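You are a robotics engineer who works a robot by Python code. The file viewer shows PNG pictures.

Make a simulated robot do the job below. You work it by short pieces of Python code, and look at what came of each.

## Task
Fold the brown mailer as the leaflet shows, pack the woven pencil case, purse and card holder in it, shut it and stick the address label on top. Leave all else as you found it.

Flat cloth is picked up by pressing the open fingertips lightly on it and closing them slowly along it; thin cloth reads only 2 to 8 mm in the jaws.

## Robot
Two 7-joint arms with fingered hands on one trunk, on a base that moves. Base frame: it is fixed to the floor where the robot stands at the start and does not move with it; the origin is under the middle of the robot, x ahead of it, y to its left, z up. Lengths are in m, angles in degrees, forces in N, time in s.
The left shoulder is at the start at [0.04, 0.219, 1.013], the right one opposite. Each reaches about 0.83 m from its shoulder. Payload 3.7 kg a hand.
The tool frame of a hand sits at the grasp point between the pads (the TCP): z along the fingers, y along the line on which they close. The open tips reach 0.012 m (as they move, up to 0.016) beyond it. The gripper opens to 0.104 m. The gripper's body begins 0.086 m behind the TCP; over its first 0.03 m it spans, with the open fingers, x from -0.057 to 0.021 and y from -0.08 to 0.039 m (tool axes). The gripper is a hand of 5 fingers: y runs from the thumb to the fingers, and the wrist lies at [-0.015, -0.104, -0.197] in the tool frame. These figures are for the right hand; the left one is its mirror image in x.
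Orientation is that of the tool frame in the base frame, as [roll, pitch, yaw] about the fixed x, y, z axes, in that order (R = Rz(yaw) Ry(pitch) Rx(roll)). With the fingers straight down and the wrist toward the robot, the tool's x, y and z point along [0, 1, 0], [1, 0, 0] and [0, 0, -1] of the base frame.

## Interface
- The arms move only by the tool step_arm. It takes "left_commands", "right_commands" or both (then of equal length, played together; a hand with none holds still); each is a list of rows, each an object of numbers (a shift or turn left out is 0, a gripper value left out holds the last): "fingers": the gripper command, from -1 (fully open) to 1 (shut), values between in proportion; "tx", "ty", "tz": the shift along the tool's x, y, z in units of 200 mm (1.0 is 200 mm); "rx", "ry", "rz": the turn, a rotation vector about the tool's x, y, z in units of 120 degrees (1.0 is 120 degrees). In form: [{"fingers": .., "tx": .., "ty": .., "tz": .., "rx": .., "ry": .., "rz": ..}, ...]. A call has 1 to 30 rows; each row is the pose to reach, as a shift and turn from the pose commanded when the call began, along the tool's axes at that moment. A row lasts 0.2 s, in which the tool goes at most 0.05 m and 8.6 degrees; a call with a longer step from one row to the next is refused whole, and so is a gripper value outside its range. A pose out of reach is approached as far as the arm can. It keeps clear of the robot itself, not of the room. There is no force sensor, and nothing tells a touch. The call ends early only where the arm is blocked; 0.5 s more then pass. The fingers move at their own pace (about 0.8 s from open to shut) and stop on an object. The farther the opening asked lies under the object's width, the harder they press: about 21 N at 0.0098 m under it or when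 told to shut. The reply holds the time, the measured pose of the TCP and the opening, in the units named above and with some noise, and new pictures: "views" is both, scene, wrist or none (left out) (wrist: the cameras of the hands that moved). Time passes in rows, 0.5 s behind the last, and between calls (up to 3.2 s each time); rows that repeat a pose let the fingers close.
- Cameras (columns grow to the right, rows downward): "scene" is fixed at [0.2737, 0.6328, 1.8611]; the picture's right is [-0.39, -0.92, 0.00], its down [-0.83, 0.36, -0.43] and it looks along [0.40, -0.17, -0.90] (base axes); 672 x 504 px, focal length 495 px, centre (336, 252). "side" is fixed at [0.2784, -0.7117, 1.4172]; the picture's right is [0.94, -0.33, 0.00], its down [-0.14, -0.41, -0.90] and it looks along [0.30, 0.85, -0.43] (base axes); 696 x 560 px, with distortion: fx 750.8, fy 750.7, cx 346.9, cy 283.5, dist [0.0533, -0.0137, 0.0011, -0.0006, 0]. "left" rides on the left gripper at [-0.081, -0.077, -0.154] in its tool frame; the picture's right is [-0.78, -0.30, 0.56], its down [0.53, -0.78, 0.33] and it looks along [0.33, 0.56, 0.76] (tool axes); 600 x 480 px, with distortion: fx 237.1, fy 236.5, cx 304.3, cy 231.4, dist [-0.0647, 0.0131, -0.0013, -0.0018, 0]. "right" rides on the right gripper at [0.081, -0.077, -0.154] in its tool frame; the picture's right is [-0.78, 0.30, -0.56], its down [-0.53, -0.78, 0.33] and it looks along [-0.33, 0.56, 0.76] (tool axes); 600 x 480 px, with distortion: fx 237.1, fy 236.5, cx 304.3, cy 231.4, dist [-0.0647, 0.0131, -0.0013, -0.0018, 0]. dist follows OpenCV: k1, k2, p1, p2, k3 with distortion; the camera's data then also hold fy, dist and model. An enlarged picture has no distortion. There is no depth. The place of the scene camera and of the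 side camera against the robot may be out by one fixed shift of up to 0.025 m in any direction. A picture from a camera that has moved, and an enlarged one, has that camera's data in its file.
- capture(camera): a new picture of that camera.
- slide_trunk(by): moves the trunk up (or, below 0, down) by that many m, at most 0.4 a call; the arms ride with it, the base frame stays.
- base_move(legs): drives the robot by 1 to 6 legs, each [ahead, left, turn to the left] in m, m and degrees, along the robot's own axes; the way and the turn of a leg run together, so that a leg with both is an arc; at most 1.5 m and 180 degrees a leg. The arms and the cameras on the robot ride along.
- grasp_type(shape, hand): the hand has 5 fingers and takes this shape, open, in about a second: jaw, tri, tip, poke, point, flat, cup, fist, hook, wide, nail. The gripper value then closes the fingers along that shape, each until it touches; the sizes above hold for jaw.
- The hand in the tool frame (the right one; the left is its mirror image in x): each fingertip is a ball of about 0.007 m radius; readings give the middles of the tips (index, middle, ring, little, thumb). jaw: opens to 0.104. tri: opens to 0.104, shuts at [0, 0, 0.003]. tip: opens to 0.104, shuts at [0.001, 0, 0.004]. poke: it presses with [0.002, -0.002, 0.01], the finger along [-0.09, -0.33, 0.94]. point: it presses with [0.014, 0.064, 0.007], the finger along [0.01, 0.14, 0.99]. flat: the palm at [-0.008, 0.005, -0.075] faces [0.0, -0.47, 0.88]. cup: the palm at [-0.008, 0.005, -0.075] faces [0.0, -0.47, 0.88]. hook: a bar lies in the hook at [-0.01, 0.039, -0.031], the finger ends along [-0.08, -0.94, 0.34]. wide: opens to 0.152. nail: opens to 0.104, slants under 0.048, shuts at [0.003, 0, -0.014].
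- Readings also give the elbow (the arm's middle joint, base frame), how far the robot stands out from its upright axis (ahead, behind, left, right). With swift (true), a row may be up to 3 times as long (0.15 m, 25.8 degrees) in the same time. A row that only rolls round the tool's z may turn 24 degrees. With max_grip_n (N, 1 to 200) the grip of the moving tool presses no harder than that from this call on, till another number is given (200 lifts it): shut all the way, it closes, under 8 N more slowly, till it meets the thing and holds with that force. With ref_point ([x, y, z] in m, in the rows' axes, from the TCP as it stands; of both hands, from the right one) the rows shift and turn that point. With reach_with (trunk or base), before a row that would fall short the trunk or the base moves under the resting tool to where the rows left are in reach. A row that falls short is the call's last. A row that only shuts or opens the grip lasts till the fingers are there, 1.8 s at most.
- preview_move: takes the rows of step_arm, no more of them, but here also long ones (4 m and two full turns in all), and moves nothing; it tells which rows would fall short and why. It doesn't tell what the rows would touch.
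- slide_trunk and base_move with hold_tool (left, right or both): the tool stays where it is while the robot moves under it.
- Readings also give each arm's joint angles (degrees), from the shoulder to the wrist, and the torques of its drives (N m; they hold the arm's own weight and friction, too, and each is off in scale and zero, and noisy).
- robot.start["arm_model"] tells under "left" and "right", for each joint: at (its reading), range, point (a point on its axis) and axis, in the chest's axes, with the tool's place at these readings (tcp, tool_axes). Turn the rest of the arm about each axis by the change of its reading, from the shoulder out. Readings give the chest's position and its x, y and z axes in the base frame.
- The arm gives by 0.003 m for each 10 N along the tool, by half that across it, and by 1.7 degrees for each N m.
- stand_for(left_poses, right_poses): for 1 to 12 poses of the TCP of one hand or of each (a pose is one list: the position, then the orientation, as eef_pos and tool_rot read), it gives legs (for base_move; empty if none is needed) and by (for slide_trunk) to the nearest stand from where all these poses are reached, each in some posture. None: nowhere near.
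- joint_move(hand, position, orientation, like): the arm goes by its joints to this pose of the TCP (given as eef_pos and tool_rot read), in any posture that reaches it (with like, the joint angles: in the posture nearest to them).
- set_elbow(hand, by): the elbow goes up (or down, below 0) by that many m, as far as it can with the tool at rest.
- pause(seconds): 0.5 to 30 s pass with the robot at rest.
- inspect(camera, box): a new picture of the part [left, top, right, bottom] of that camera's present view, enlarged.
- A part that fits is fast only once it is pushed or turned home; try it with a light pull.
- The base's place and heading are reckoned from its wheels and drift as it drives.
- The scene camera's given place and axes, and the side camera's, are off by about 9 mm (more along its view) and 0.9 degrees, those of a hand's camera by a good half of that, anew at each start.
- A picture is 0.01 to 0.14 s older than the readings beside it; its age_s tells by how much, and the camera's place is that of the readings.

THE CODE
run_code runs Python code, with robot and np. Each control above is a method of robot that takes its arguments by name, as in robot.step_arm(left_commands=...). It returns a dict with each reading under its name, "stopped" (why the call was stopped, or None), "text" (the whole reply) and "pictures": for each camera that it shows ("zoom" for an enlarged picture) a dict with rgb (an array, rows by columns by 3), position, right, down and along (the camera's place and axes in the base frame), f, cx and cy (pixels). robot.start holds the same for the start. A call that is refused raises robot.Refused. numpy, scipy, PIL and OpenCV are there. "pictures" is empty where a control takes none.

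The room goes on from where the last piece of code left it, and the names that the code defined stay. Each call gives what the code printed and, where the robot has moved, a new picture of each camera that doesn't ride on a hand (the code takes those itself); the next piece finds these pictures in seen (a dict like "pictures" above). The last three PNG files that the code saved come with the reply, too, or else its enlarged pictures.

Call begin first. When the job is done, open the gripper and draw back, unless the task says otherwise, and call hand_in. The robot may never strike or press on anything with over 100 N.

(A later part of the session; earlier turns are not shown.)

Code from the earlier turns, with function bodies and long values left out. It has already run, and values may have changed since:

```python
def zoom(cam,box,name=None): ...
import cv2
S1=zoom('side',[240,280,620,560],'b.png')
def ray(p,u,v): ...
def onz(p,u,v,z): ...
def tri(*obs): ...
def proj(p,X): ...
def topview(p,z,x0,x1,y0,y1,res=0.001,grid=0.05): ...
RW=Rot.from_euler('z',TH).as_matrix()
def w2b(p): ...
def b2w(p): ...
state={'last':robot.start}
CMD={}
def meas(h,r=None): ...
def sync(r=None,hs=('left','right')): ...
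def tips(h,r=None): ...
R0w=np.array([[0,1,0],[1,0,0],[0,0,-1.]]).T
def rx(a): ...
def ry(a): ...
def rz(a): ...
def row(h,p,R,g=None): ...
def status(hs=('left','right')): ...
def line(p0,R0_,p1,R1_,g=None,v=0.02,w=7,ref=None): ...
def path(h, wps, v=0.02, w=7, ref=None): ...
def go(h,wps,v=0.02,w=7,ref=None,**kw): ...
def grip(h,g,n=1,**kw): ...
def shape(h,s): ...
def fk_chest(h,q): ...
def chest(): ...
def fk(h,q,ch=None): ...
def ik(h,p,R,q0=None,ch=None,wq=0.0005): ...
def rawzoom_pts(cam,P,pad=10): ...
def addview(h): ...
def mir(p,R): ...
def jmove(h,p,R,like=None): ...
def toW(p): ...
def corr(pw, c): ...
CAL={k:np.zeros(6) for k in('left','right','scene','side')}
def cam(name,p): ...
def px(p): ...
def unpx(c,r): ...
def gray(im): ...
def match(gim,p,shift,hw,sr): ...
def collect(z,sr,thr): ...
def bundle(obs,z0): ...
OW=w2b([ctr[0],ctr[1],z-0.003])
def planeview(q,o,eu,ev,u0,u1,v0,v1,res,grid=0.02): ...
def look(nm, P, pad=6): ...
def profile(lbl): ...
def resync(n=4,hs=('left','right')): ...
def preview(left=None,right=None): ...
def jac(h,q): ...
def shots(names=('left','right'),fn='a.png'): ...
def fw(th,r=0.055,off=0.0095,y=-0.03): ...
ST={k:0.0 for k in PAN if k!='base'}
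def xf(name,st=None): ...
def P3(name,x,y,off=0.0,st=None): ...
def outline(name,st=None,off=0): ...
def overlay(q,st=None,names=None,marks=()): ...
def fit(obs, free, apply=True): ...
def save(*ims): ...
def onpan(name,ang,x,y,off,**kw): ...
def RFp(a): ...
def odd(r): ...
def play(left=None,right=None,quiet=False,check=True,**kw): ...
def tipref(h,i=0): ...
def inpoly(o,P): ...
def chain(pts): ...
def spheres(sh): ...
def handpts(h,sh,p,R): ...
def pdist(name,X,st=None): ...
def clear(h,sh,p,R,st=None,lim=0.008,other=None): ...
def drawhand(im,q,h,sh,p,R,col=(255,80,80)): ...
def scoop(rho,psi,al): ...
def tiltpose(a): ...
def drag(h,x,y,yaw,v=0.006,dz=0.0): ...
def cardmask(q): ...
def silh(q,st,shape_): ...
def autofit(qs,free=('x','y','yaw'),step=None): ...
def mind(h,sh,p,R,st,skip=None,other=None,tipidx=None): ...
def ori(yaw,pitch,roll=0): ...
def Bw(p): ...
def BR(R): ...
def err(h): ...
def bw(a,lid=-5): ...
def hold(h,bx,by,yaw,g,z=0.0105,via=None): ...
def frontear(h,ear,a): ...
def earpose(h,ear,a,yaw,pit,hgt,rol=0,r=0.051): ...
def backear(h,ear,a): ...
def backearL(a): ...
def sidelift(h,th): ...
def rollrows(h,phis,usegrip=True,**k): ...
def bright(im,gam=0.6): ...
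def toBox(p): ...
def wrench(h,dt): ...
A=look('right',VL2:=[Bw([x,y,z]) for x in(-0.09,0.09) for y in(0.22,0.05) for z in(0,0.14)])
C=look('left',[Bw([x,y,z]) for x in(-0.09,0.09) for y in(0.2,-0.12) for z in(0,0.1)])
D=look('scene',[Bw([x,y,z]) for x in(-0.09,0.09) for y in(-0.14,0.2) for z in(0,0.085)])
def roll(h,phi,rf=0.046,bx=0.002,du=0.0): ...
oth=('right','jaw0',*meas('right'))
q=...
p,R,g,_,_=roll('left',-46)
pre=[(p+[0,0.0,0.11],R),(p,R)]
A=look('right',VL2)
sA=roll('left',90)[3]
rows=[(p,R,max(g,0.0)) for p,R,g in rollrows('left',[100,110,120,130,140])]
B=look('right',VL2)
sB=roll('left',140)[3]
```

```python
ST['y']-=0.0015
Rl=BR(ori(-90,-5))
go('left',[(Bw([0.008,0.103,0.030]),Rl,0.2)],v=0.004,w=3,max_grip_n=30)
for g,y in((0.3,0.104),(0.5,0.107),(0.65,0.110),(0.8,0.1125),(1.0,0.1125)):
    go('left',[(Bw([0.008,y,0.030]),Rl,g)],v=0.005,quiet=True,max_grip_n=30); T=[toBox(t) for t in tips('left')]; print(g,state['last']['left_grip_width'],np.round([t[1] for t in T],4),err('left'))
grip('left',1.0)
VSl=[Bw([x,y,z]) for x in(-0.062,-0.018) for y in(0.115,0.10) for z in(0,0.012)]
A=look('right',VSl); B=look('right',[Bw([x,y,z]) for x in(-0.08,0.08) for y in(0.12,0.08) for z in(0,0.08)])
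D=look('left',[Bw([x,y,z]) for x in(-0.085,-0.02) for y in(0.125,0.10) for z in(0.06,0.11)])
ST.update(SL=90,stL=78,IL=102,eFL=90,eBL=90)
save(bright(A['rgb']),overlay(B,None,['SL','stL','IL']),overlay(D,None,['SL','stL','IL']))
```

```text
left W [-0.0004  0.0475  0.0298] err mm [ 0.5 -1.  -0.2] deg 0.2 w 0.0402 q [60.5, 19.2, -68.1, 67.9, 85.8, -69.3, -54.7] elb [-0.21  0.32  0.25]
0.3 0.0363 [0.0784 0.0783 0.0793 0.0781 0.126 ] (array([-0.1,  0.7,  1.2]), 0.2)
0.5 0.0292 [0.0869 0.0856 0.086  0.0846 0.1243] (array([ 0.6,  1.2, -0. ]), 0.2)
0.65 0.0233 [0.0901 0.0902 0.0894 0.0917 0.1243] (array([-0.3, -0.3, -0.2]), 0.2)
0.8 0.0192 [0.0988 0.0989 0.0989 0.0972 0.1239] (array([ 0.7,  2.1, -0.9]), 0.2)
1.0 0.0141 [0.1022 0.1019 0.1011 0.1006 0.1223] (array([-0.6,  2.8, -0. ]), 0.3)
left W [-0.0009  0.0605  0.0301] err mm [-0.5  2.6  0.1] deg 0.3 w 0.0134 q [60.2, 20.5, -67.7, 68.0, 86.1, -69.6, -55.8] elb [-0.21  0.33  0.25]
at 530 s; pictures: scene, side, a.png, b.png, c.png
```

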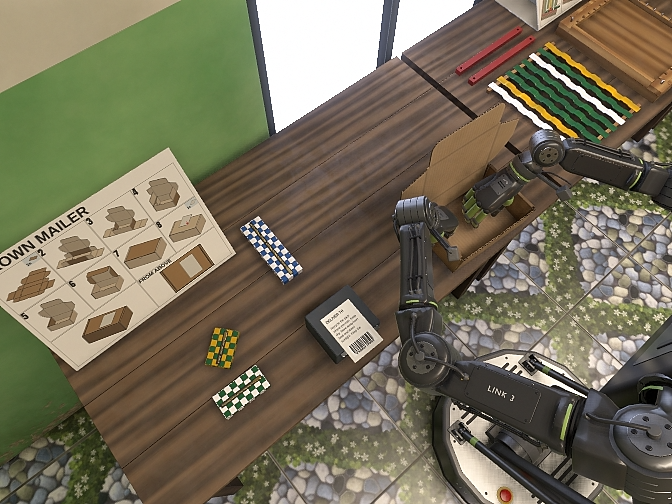

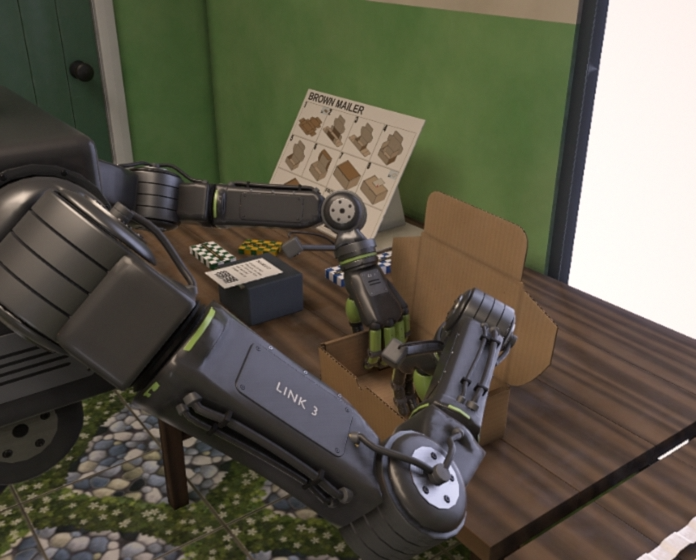

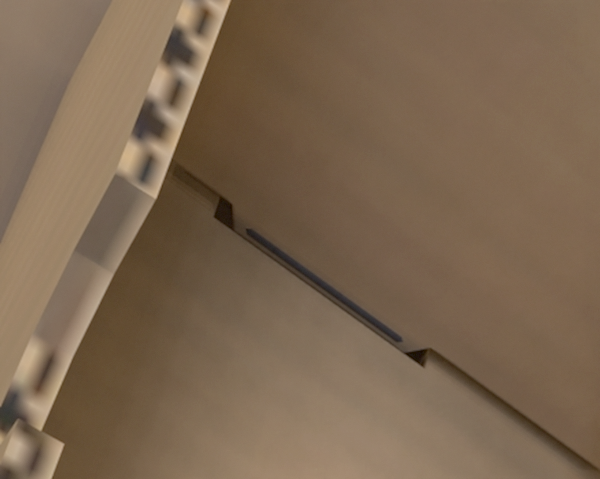

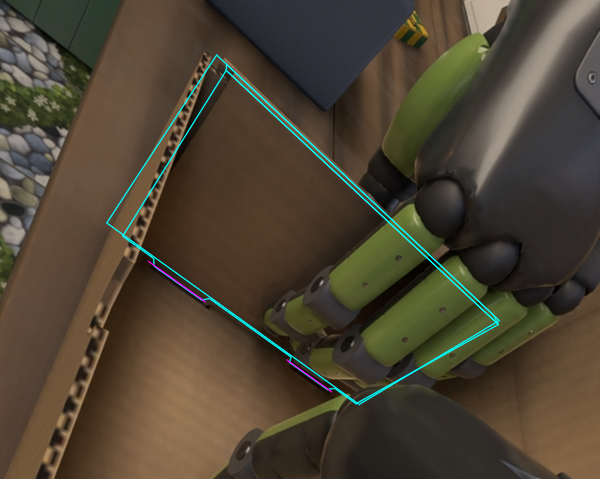

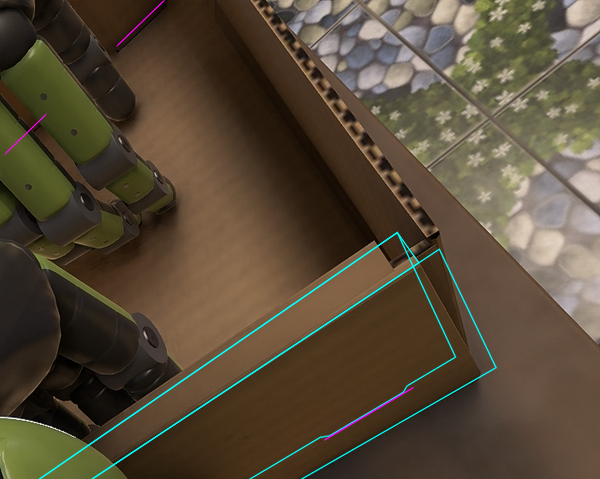

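```python
p,R=CMD['right']
go('right',[(p+[0,0,0.02],R),(p+[0,0.0,0.125],R),(p+[-0.05,-0.02,0.17],BR(ori(45,0)))],v=0.025)
shape('right','point'); TR=np.array([0.0135,0.0615,0.0])
Rr=BR(ori(22,-8)); c=Bw([-0.044,0.1055,0.097])
print(clear('right','point',c-Rr@TR,Rr,None,0.01,('left','jaw1',*meas('left'))))
go('right',[(c+[-0.01,-0.02,0.04],Rr),(c,Rr)],ref=TR,v=0.02)
print(tipref('right'),toBox(tips('right')[0]))
VD=[Bw([x,y,z]) for x in(-0.085,-0.02) for y in(0.125,0.10) for z in(0.06,0.11)]
D=look('left',VD); A=look('right',[Bw([x,y,z]) for x in(-0.08,0.0) for y in(0.125,0.09) for z in(0,0.11)])
save(overlay(D,None,['SL','stL','IL'],[tips('right')[0]]),overlay(A,None,['SL','stL','IL'],[tips('right')[0]]))
```

```text
right W [-0.0784 -0.1128  0.1802] err mm [ 0.3 -0.  -0.3] deg 0.2 w 0.0427 q [45.7, 41.7, -38.4, 122.4, 58.8, -85.3, 15.9] elb [-0.29 -0.4   0.23]
{'IL:i': 9, 'other i/palm': 26, 'stL:i': 9}
right W [-0.1078  0.0203  0.1064] err mm [-1.8 -1.   0.8] deg 0.2 w 0.0003 q [49.8, 17.5, -62.8, 115.0, 31.9, -99.2, 54.3] elb [-0.24 -0.28  0.2 ]
[ 0.0134  0.0634 -0.0002] [-0.0439  0.1049  0.0976]
at 538 s; pictures: scene, side, a.png, b.png
```

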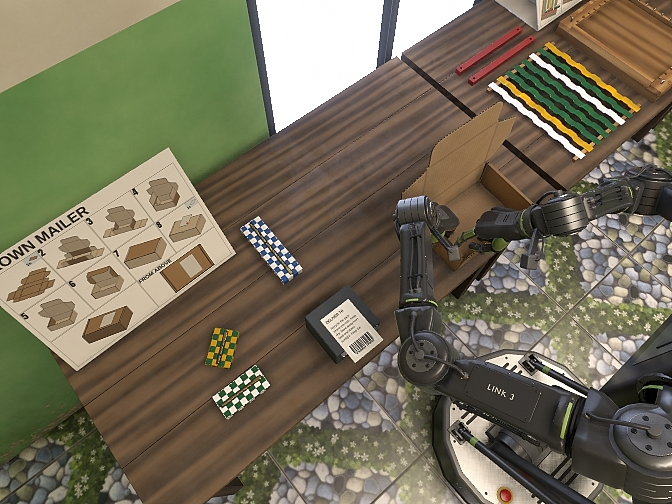

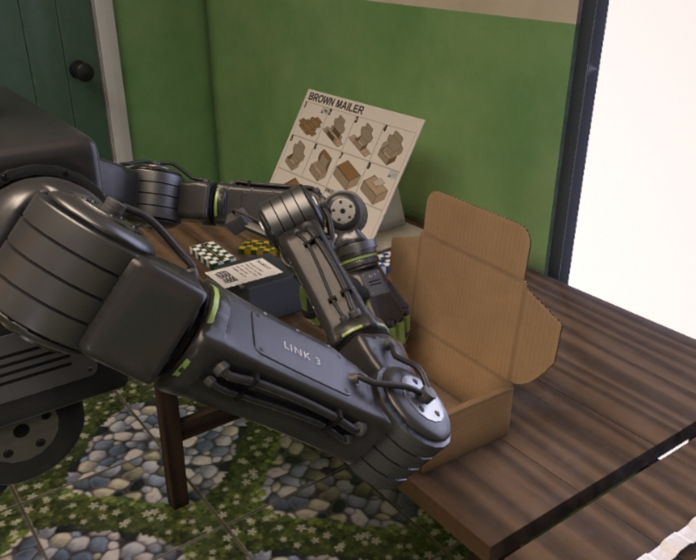

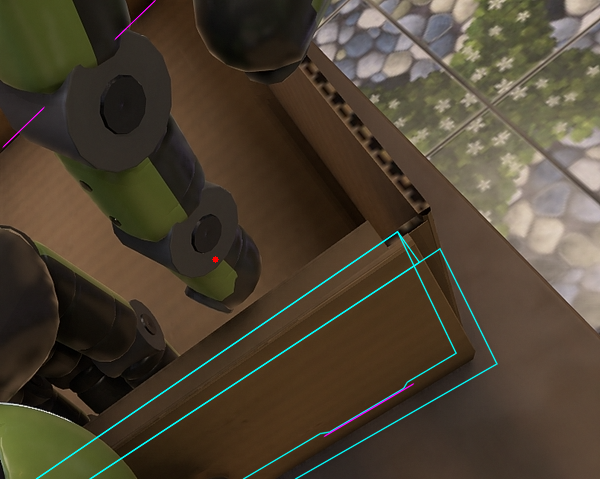

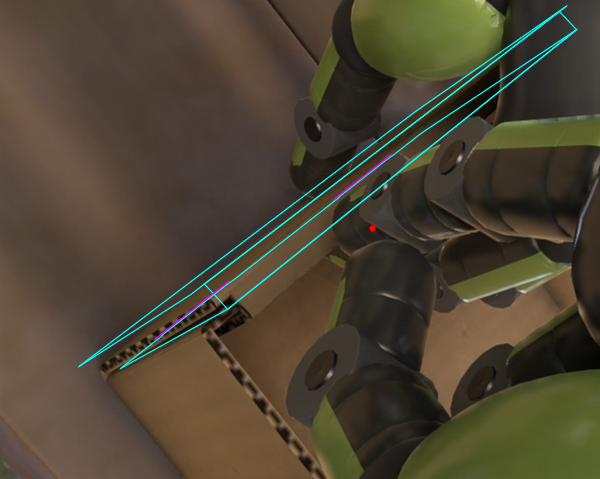

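```python
k,e=tri((D,368,222),(A,252,318)); print(toBox(k),e)
k2,e=tri((D,409,249),(A,213,301)); print(toBox(k2),e)
yk=toBox(k)[1]
grip('left',1.0,max_grip_n=10)
yt=yk+0.002
go('right',[(Bw([-0.044,yt-0.001,0.091]),Rr)],ref=TR,v=0.004,quiet=True); t0=np.array(state['last']['right_joint torques']); print(toBox(tips('right')[0]))
y=yt-0.001
for z in(0.087,0.084,0.081,0.078,0.075,0.072):
    y+=np.clip(yt-toBox(tips('right')[0])[1],-0.003,0.002)*0.6
    go('right',[(Bw([-0.044,y,z]),Rr)],ref=TR,v=0.004,quiet=True)
    F=wrench('right',np.array(state['last']['right_joint torques'])-t0)[:3]
    print(z,toBox(tips('right')[0]),err('right'),np.round(F,1),state['last']['left_grip_width'])
    if np.linalg.norm(F)>23 or toBox(tips('right')[0])[2]<0.080: break
D2=look('left',VD); E=look('scene',[Bw([x,y,z]) for x in(-0.08,0.08) for y in(0.125,0.08) for z in(0,0.085)])
save(D2['rgb'],E['rgb'])
```

```text
[-0.0679  0.1044  0.0786] [0.0001, 0.0001]
[-0.071   0.112   0.0751] [0.0, 0.0]
left W [-0.0006  0.0576  0.0295] err mm [-0.2 -0.3 -0.5] deg 0.2 w 0.0108 q [60.9, 20.7, -69.0, 68.2, 87.2, -68.8, -55.6] elb [-0.21  0.33  0.25]
[-0.0433  0.105   0.0915]
0.087 [-0.0432  0.1051  0.0875] (array([-1.2, -1.5,  0.7]), 0.2) [ 1.2  4.2 -0.8] 0.0099
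0.084 [-0.0411  0.1075  0.0852] (array([-0. , -0.4,  1. ]), 0.5) [-1.6  1.3 -2.4] 0.0099
0.081 [-0.0427  0.1068  0.0857] (array([-0.5, -0.4,  3.4]), 0.7) [-0.9  1.9 -7.9] 0.0099
0.078 [-0.0427  0.108   0.0857] (array([-0.2,  0.8,  6.2]), 1.4) [  1.1   1.3 -11.3] 0.0099
0.075 [-0.0427  0.1087  0.0848] (array([-0.1,  2.2,  7.5]), 2.1) [  2.1   2.  -15.3] 0.0099
0.072 [-0.0429  0.1076  0.0851] (array([-0.3,  2.3,  9.9]), 2.9) [  4.    1.4 -19.6] 0.0099
at 543 s; pictures: scene, side, a.png, b.png
```

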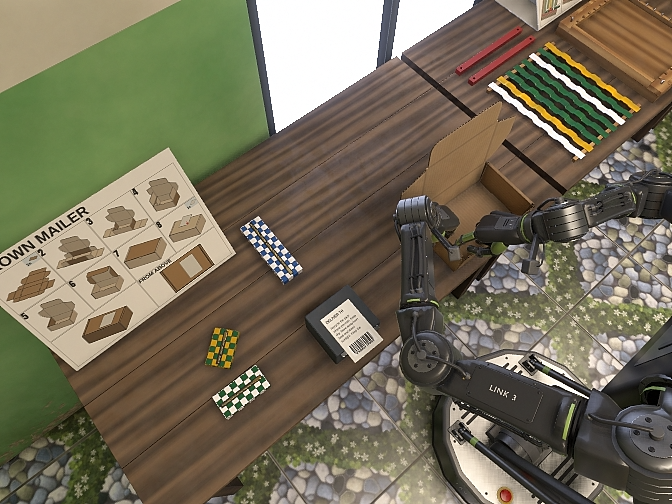

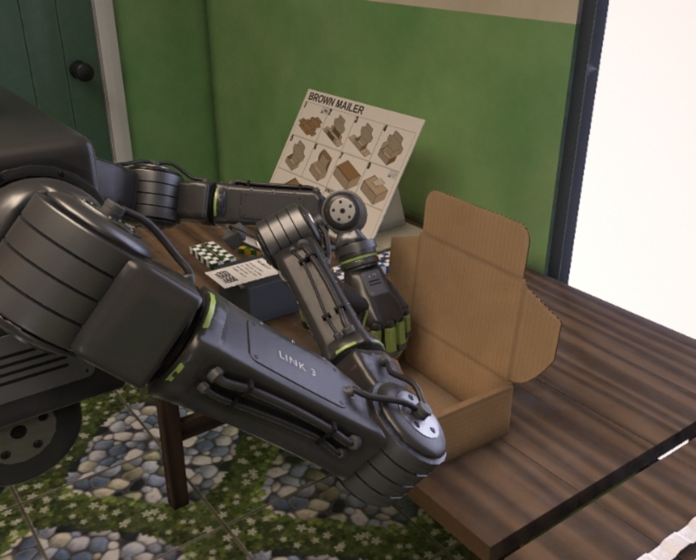

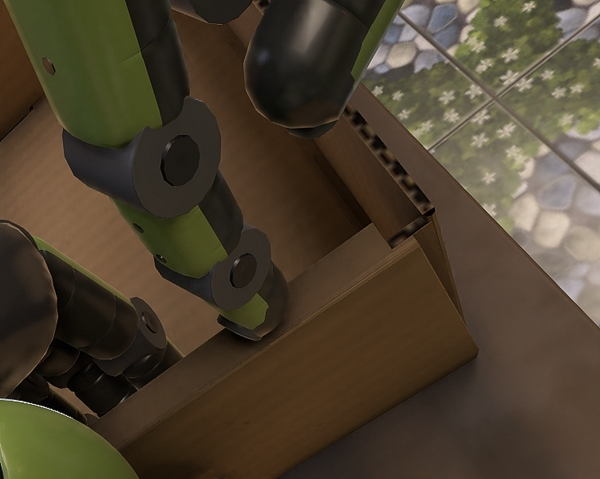

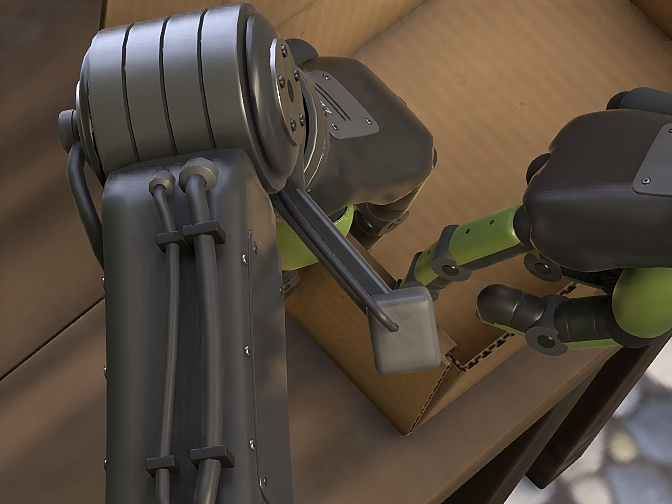

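```python
for g in(0.8,0.7):
    grip('left',g,quiet=True); print(state['last']['left_grip_width'],toBox(tips('right')[0]))
go('right',[(Bw([-0.044,y,0.10]),Rr),(Bw([-0.047,0.08,0.14]),Rr)],ref=TR,v=0.006)
grip('left',0.2,quiet=True,max_grip_n=200)
go('right',[(Bw([-0.02,-0.06,0.17]),BR(ori(80,0)))],v=0.025)
B=look('right',[Bw([x,y,z]) for x in(-0.062,-0.018) for y in(0.112,0.097) for z in(0,0.012)])
C=look('right',[Bw([x,y,z]) for x in(-0.08,0.08) for y in(0.125,0.08) for z in(0,0.085)])
save(bright(B['rgb']),bright(C['rgb']))
```

```text
0.0106 [-0.0424  0.1066  0.0842]
0.0132 [-0.0423  0.1066  0.0841]
right W [-0.1107 -0.004   0.1483] err mm [-0.4 -0.  -0.3] deg 0.1 w 0.0962 q [52.4, 20.0, -57.3, 120.3, 37.6, -105.1, 53.5] elb [-0.23 -0.29  0.22]
right W [-0.0387 -0.1133  0.1699] err mm [-0.9 -0.5 -0.1] deg 0.4 w 0.0962 q [55.0, 38.9, -44.5, 98.5, 84.2, -81.6, -30.5] elb [-0.26 -0.39  0.26]
at 552 s; pictures: scene, side, a.png, b.png
```

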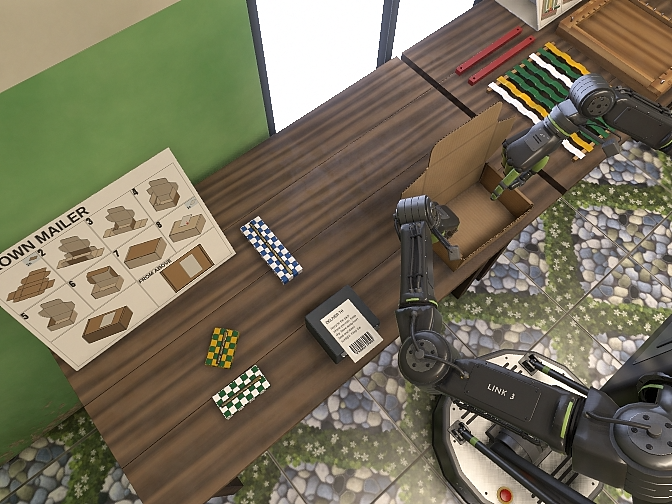

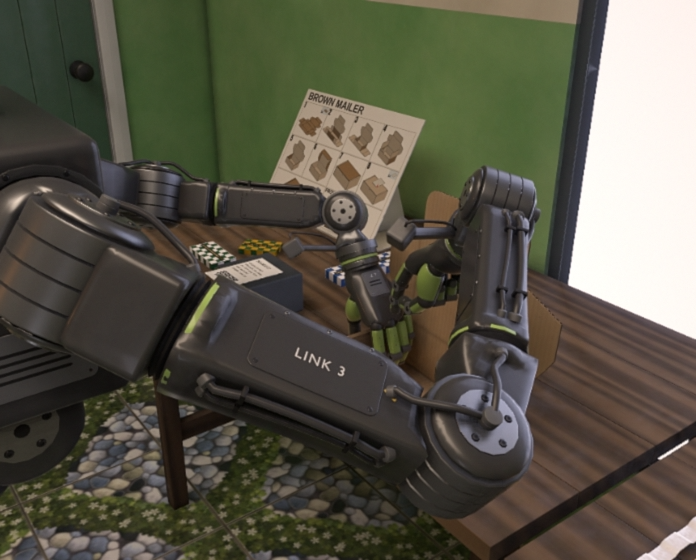

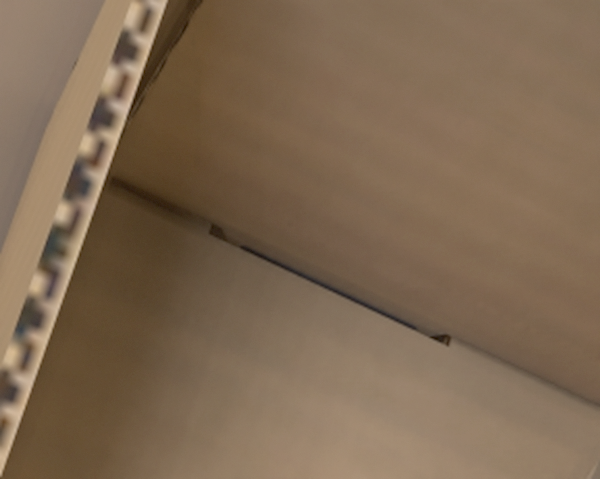

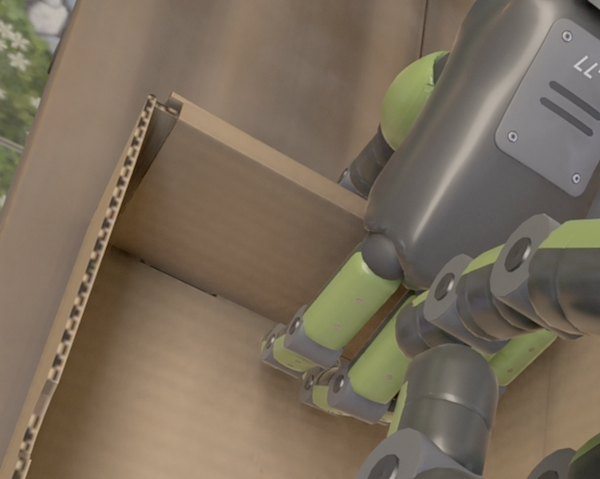

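```python
ST.update(stL=90,IL=90,y=ST['y']-0.003)
p,R=CMD['left']
go('left',[(p+[0,0,0.1],R),(p+[-0.04,0.08,0.16],BR(ori(-70,0)))],v=0.02)
go('right',[([-0.12,-0.27,0.2],ori(45,0))],v=0.03)
BX=[Bw([x,y,z]) for x in(-0.09,0.1) for y in(-0.13,0.13) for z in(0,0.09)]
A=look('left',BX); B=look('right',BX); E=look('scene',BX)
save(overlay(A),overlay(B),overlay(E))
```

```text
left W [-0.0419  0.1389  0.19  ] err mm [-1.5  1.  -0. ] deg 0.2 w 0.0404 q [66.4, 44.8, -58.9, 101.6, 90.3, -72.1, -23.3] elb [-0.26  0.45  0.31]
right W [-0.1209 -0.2729  0.2008] err mm [-0.9 -2.9  0.8] deg 0.5 w 0.0962 q [32.5, 79.4, -26.2, 122.4, 90.7, -63.8, -8.2] elb [-0.43 -0.51  0.35]
at 557 s; pictures: scene, side, a.png, b.png, c.png
```

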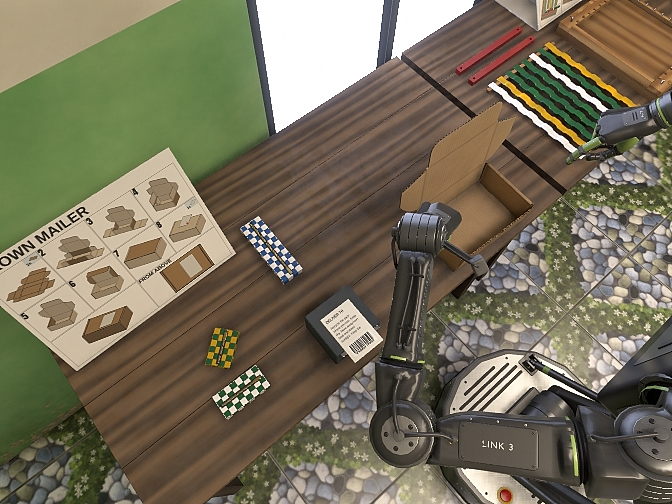

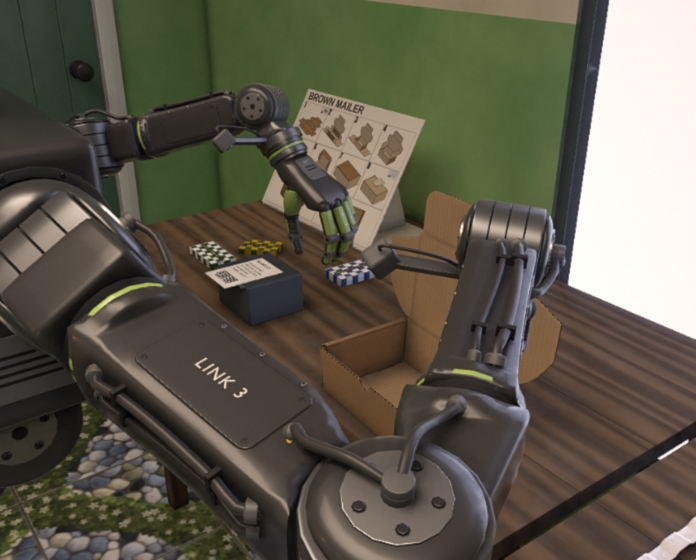

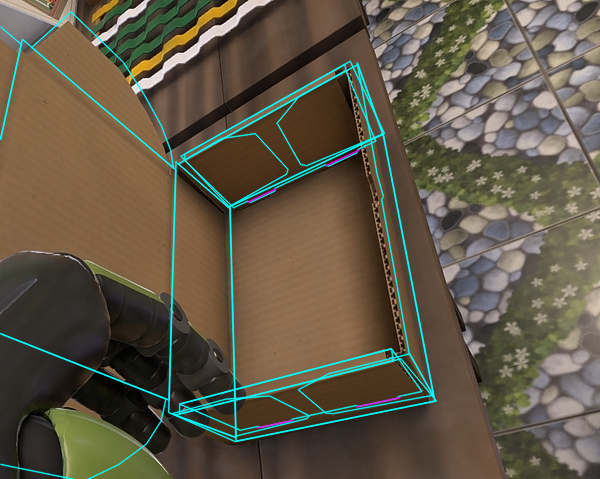

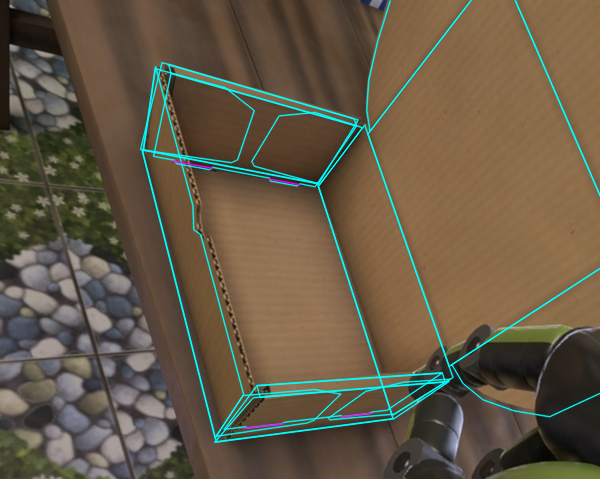

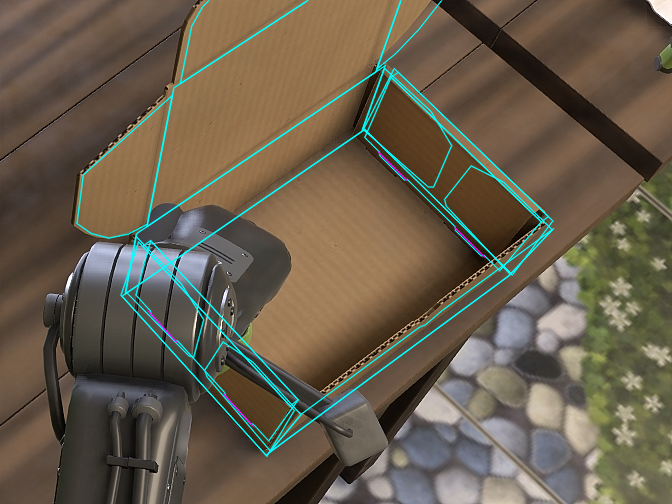

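```python
ST.update(F=88,B=85.5,x=ST['x']+0.0015)
E1=look('scene',[[x,y,z] for x in(0.14,0.35) for y in(0.31,0.40) for z in(0,0.03)])
E2=look('scene',[[x,y,z] for x in(-0.03,0.18) for y in(0.52,0.67) for z in(0,0.03)])
S2=look('side',[[x,y,z] for x in(-0.03,0.18) for y in(0.52,0.67) for z in(0,0.03)])
save(E1['rgb'],E2['rgb'],S2['rgb'])
S1c=cam('side',S1)
print(onz(S1c,186,44,0),onz(S1c,158,30,0),onz(S1c,317,5,0))
```

```text
[0.1504 0.336  0.    ] [0.1462 0.3817 0.    ] [0.3268 0.3329 0.    ]
at 557 s; pictures: a.png, b.png, c.png
```

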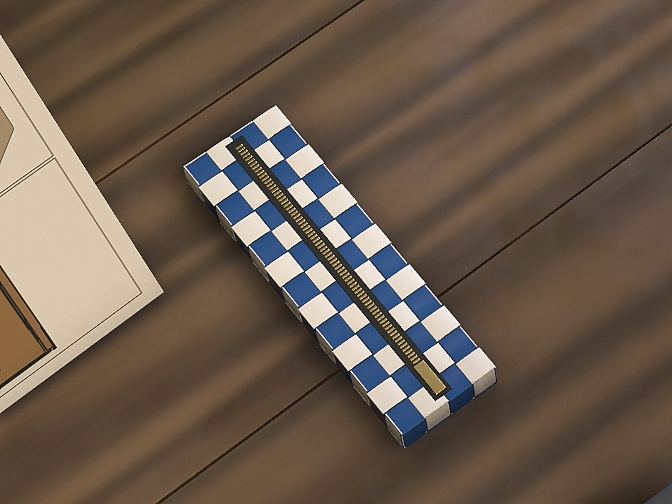

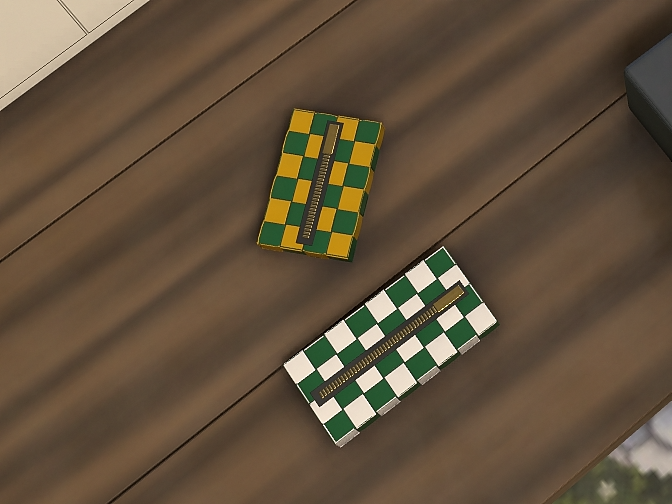

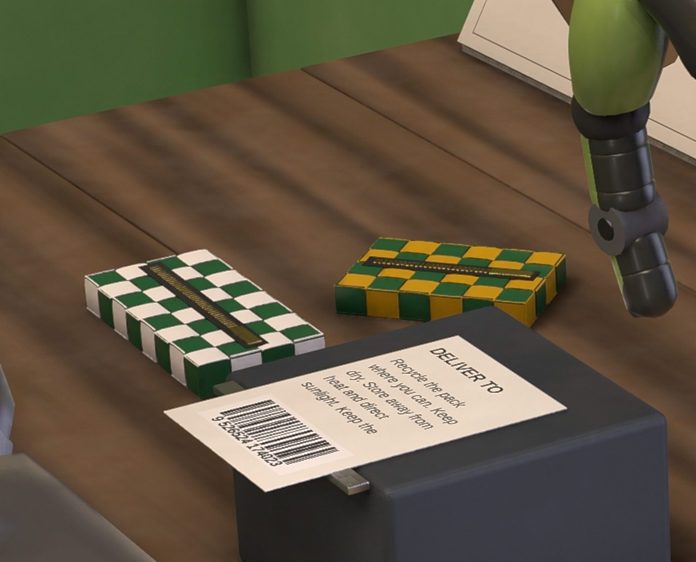

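```python
def rect(c):
    c=np.array(c); a=(c[1]-c[0]+c[2]-c[3])/2; b=(c[3]-c[0]+c[2]-c[1])/2
    return c.mean(0),np.linalg.norm(a),np.linalg.norm(b),np.degrees(np.arctan2(a[1],a[0]))
pu=[tri((E2,284,364),(S2,205,250)),tri((E2,443,246),(S2,325,334)),tri((E2,497,322),(S2,197,365)),tri((E2,337,442),(S2,84,276))]
ca=[tri((E2,257,243),(S2,379,237)),tri((E2,294,108),(S2,567,254)),tri((E2,384,122),(S2,537,293)),tri((E2,350,257),(S2,334,285))]
print(pu); print(ca)
PU=rect([p[0] for p in pu]); CA=rect([p[0] for p in ca]); print(PU,CA)
print(tri((E1,402,432),(S1c,157,13)),tri((E1,496,366),(S1c,185,25)))
for z in(0.016,0.02):
    print(rect([onz(E1,u,v,z) for u,v in((402,432),(183,165),(276,105),(496,366))]))
EL=look('scene',[[x,y,0.075] for x in(-0.11,0.04) for y in(0.29,0.41)]); save(EL['rgb'])
```

```text
[(array([0.0398, 0.6562, 0.0133]), [0.0001, 0.0001]), (array([0.0373, 0.5482, 0.0136]), [0.0007, 0.0007]), (array([-0.0175,  0.5499,  0.0138]), [0.0006, 0.0006]), (array([-0.0142,  0.6569,  0.0145]), [0.0, 0.0])]
[(array([0.1073, 0.6303, 0.0117]), [0.0002, 0.0002]), (array([0.1614, 0.5686, 0.0114]), [0.0005, 0.0005]), (array([0.1216, 0.5312, 0.0152]), [0.0033, 0.0033]), (array([0.0661, 0.5934, 0.0124]), [0.0002, 0.0002])]
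(array([0.0114, 0.6028, 0.0138]), np.float64(0.10754881788048395), np.float64(0.054410989932902484), np.float64(-91.52511306416959)) (array([0.1141, 0.5809, 0.0127]), np.float64(0.08274931601916223), np.float64(0.05499903567493847), np.float64(-48.512463274734145))
(array([0.1493, 0.3878, 0.0168]), [0.0, 0.0]) (array([0.1471, 0.335 , 0.0225]), [0.0013, 0.0013])
(array([0.2373, 0.3598, 0.016 ]), np.float64(0.17688556228833519), np.float64(0.053760658429326945), np.float64(-0.7012731703132753))
(array([0.2355, 0.3606, 0.02  ]), np.float64(0.17621598650138628), np.float64(0.05355715490586794), np.float64(-0.7012731703132618))
at 557 s; pictures: a.png
```

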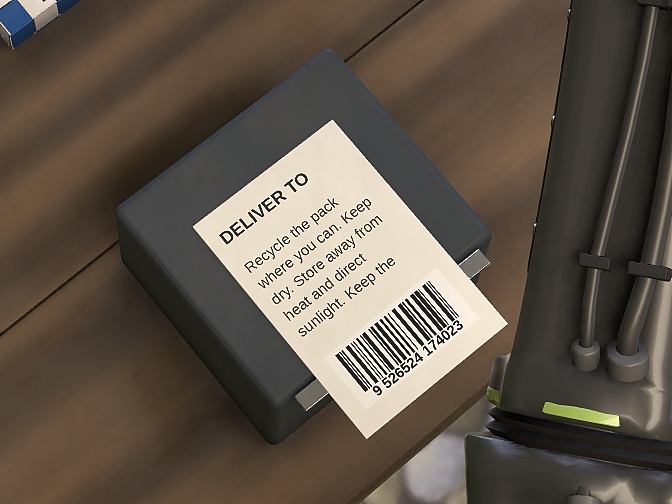

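```python
OW0=OW.copy(); RW0=RW.copy()
def toW(p,fixed=False):
    O,Rw=(OW0,RW0) if fixed else (OW,RW)
    q=dict(p); q['position']=(np.asarray(p['position'])-O)@Rw
    for k in('right','down','along'): q[k]=np.asarray(p[k])@Rw
    return q
def cam(name,p): return corr(toW(p,name in('scene','side')),CAL[name])
lab=[tri((EL,193,226),(S2,458,336)),tri((EL,333,120),(S2,567,407)),tri((EL,508,323),(S2,266,491)),tri((EL,366,438),(S2,164,410))]
print(lab); LAB=np.array([l[0] for l in lab]); print(rect(LAB))
shape('right','jaw')
play(left=path('left',[([-0.05,0.25,0.2],ori(-80,0),-1)],v=0.03),right=path('right',[([-0.2,-0.42,0.27],ori(25,0))],v=0.03))
def drive(dx,dy,turn=0):
    r=robot.base_move(legs=[[float(dx),float(dy),float(turn)]]); sync(r); print(r['stopped'],odd(r),r['robot x, y, heading'],chest()[0]); return r
drive(0.14,0.17)
r=robot.slide_trunk(by=-0.04); sync(r); status()
```

```text
[(array([0.0107, 0.391 , 0.0748]), [0.0004, 0.0004]), (array([0.0094, 0.3154, 0.0753]), [0.0008, 0.0008]), (array([-0.104 ,  0.3169,  0.0749]), [0.0006, 0.0006]), (array([-0.1028,  0.393 ,  0.0754]), [0.0005, 0.0005])]
(array([-0.0467,  0.3541,  0.0751]), np.float64(0.07587461582461626), np.float64(0.11341288668304751), np.float64(-90.90923394736951))
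left W [-0.0496  0.2487  0.2013] err mm [ 0.4 -1.3  1.3] deg 0.2 w 0.0939 q [64.6, 56.8, -53.9, 95.6, 104.3, -79.4, -46.2] elb [-0.3   0.49  0.32]
right W [-0.2014 -0.4202  0.2712] err mm [-1.4 -0.2  1.2] deg 0.1 w 0.0955 q [45.2, 122.6, -49.6, 120.1, 127.2, -45.7, -29.4] elb [-0.58 -0.48  0.52]
None [] [0.2456, 0.2351, 16.6] [-0.3779  0.187   0.3953]
left W [0.0867 0.4204 0.1605] err mm [0. 0. 0.] deg 0.0 w 0.0939 q [64.2, 56.7, -53.7, 95.5, 104.1, -79.4, -46.3] elb [-0.17  0.66  0.29]
right W [-0.0631 -0.2478  0.2305] err mm [0. 0. 0.] deg 0.0 w 0.0955 q [45.3, 122.5, -49.8, 120.3, 126.9, -45.6, -29.2] elb [-0.44 -0.31  0.48]
at 564 s; pictures: scene, side
```

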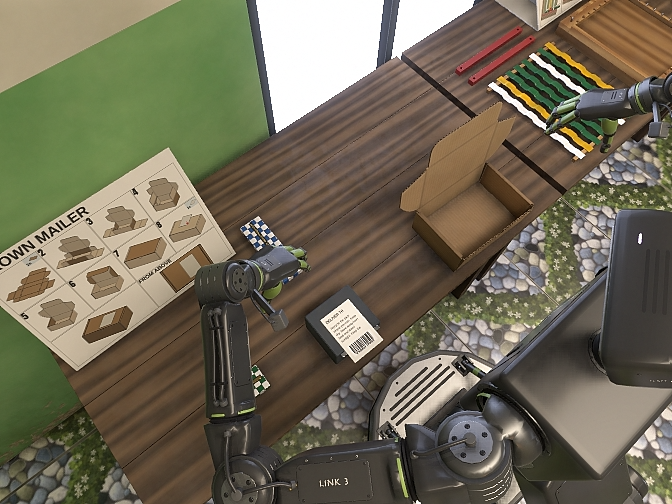

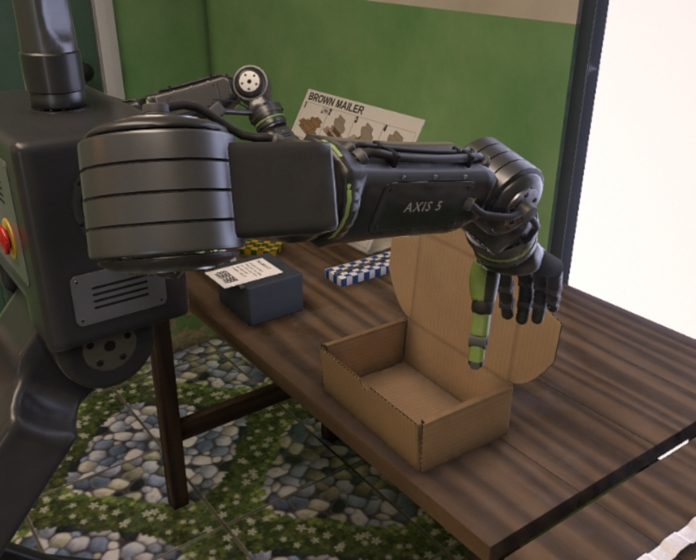

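```python
def boxcorners(c,L,Wd,yaw,z):
    R=rz(yaw); return np.array([np.r_[c[:2],z]+R@np.array([sx*L/2,sy*Wd/2,0]) for sx,sy in((-1,-1),(1,-1),(1,1),(-1,1))])
def drawpoly(q,P,im=None,col=(255,0,255)):
    im=np.ascontiguousarray(q['rgb']).copy() if im is None else im
    cv2.polylines(im,[(proj(q,P)*16).astype(np.int32)],True,col,1,cv2.LINE_AA,4); return im
PC=np.array([0.236,0.360]); RG=ori(-90.7,0)
print(ik('left',np.array([0.226,0.36,0.0125]),RG))
go('left',[([0.17,0.42,0.12],RG)],v=0.025)
K=boxcorners(PC,0.1765,0.0537,-0.7,0.018)
A=look('left',np.vstack([K,K-[0,0,0.018]]),pad=12)
save(drawpoly(A,K))
```

```text
(array([ 69.6567,  16.6311, -60.7404,  26.0797,  98.5481, -80.4251,
       -90.3658]), np.float64(3.218449895889841e-06), np.float64(0.004065163708960485))
left W [0.1693 0.4198 0.12  ] err mm [-0.7 -0.2 -0. ] deg 0.2 w 0.0939 q [69.0, 39.2, -56.4, 64.0, 101.4, -88.0, -70.3] elb [-0.1   0.6   0.28]
at 568 s; pictures: scene, side, a.png
```

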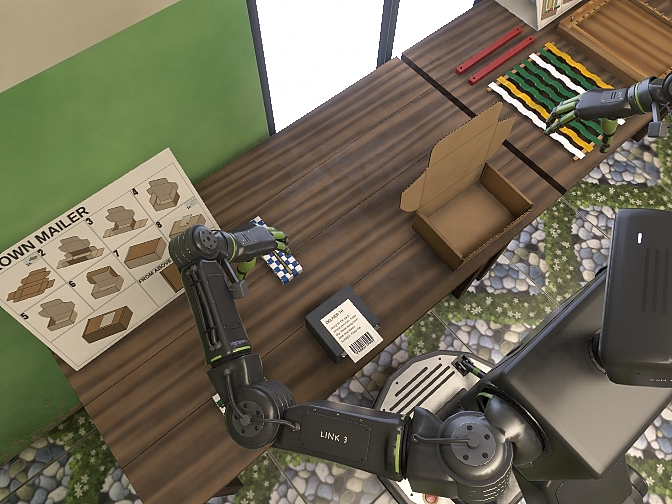

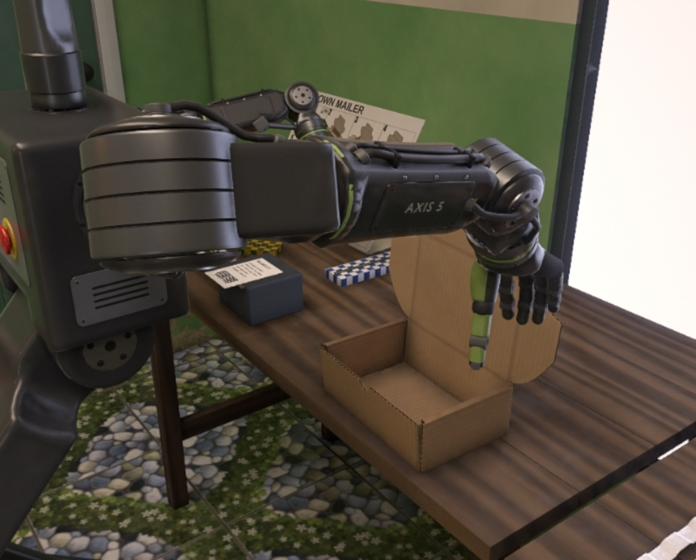

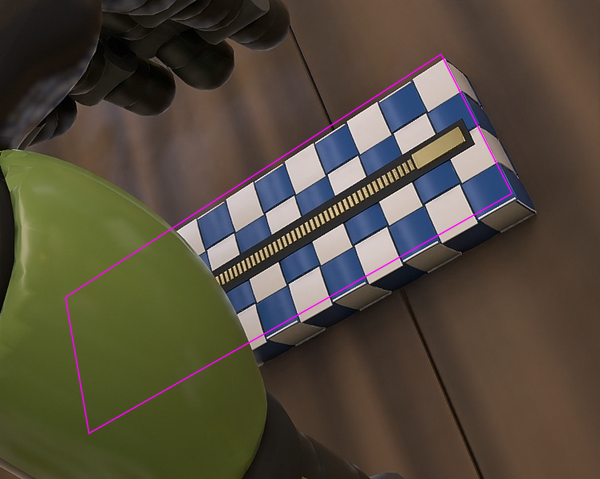

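```python
def pick(h,c,R,z,width,N=10):
    g0=1-(width+0.024)/0.052
    go(h,[(np.r_[c,0.07],R,max(-1,g0)),(np.r_[c,0.025],R)],v=0.02,quiet=True); go(h,[(np.r_[c,z],R)],v=0.005)
    print(np.round(tips(h)[:,2],4))
    for w in(width+0.008,width-0.003,width-0.015):
        grip(h,1-w/0.052,quiet=True,max_grip_n=N); print(state['last'][h+'_grip_width'],np.array(state['last'][h+'_fingertips'])[:,1])
    grip(h,1-(width-0.015)/0.052,quiet=True)
    go(h,[(np.r_[c,z+0.02],R)],v=0.006,quiet=True); go(h,[(np.r_[c,z+0.06],R)],v=0.012)
    print(np.array(state['last'][h+'_fingertips'])[:,1])
pick('left',[0.228,0.362],RG,0.0135,0.054)
A=look('left',np.vstack([K+[0,0,0.06],K+[0,0,0.04]]),pad=12)
save(drawpoly(A,K+[-0.001,0.002,0.06]))
```

```text
left W [0.2268 0.3639 0.0128] err mm [-1.2  1.9 -0.7] deg 0.4 w 0.0788 q [69.4, 16.2, -57.7, 25.6, 95.4, -81.3, -90.3] elb [-0.05  0.48  0.26]
[0.0086 0.0086 0.0124 0.0253 0.0099]
0.0613 [ 0.0368  0.0377  0.0384  0.0335 -0.0384]
0.0511 [ 0.0326  0.0336  0.0316  0.0295 -0.0333]
0.05 [ 0.0317  0.0316  0.0316  0.0288 -0.0333]
left W [0.2297 0.3639 0.0737] err mm [1.7 1.9 0.2] deg 0.4 w 0.0495 q [73.3, 20.4, -59.2, 35.1, 97.3, -84.8, -82.0] elb [-0.05  0.5   0.28]
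[ 0.0317  0.0316  0.0316  0.0288 -0.0333]
at 582 s; pictures: scene, side, a.png
```

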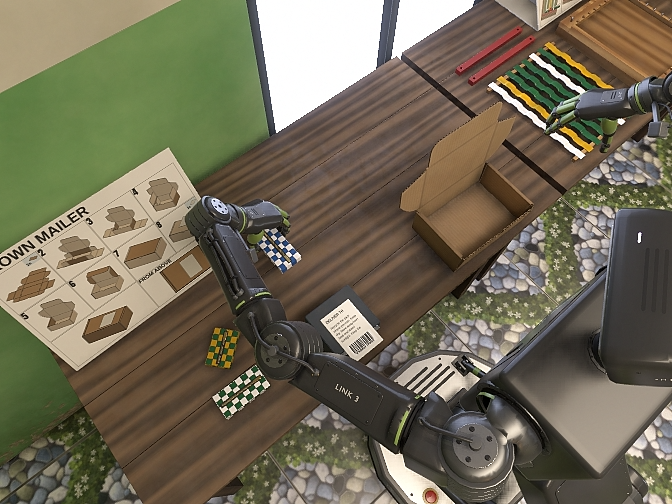

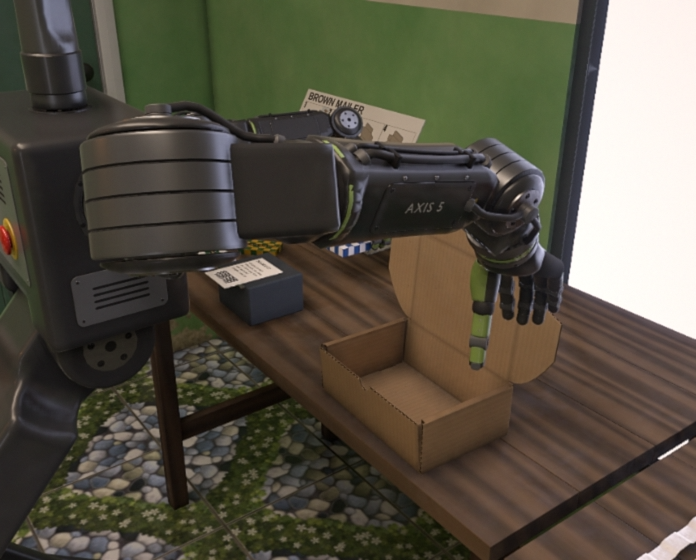

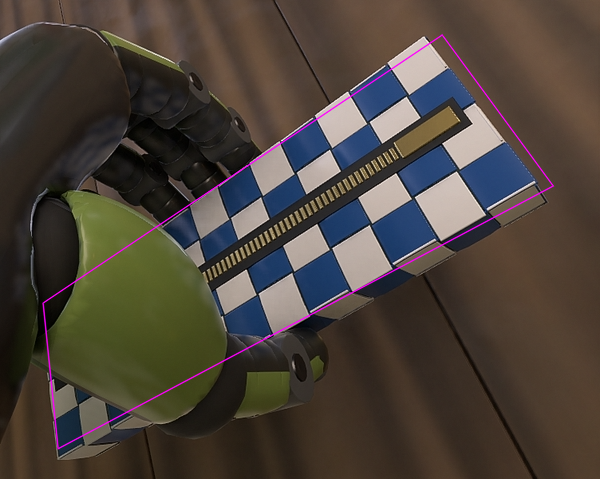

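```python
go('left',[([0.2,0.37,0.16],RG),([0.06,0.38,0.17],ori(-3,0))],v=0.02,w=6)
drive(-0.11,-0.2)
r=robot.slide_trunk(by=0.04); sync(r)
Rb=BR(R0w)
go('left',[(Bw([-0.012,-0.009,0.15]),Rb)],v=0.02)
A=look('left',[Bw([x,y,z]) for x in(-0.09,0.1) for y in(-0.13,0.13) for z in(0,0.15)])
E=look('scene',BX+[Bw([0,0,0.2])])
im=overlay(A); Kc=boxcorners(Bw([-0.012,0,0]),0.1765,0.0537,90+ST['yaw'],0.1545)
save(drawpoly(A,Kc,im),drawpoly(E,Kc,overlay(E)))
```

```text
left W [0.0606 0.3803 0.1702] err mm [0.6 0.3 0.2] deg 0.2 w 0.049 q [67.3, 56.1, -61.5, 129.6, 52.4, -88.8, 62.6] elb [-0.16  0.66  0.29]
None [] [0.1947, 0.0174, 16.4] [-0.488  -0.0136  0.3571]
left W [-0.0257 -0.0669  0.1497] err mm [-0.2 -1.6 -0.3] deg 0.4 w 0.0496 q [68.0, 9.6, -76.4, 103.5, 33.4, -98.6, 78.2] elb [-0.15  0.24  0.28]
at 596 s; pictures: scene, side, a.png, b.png
```

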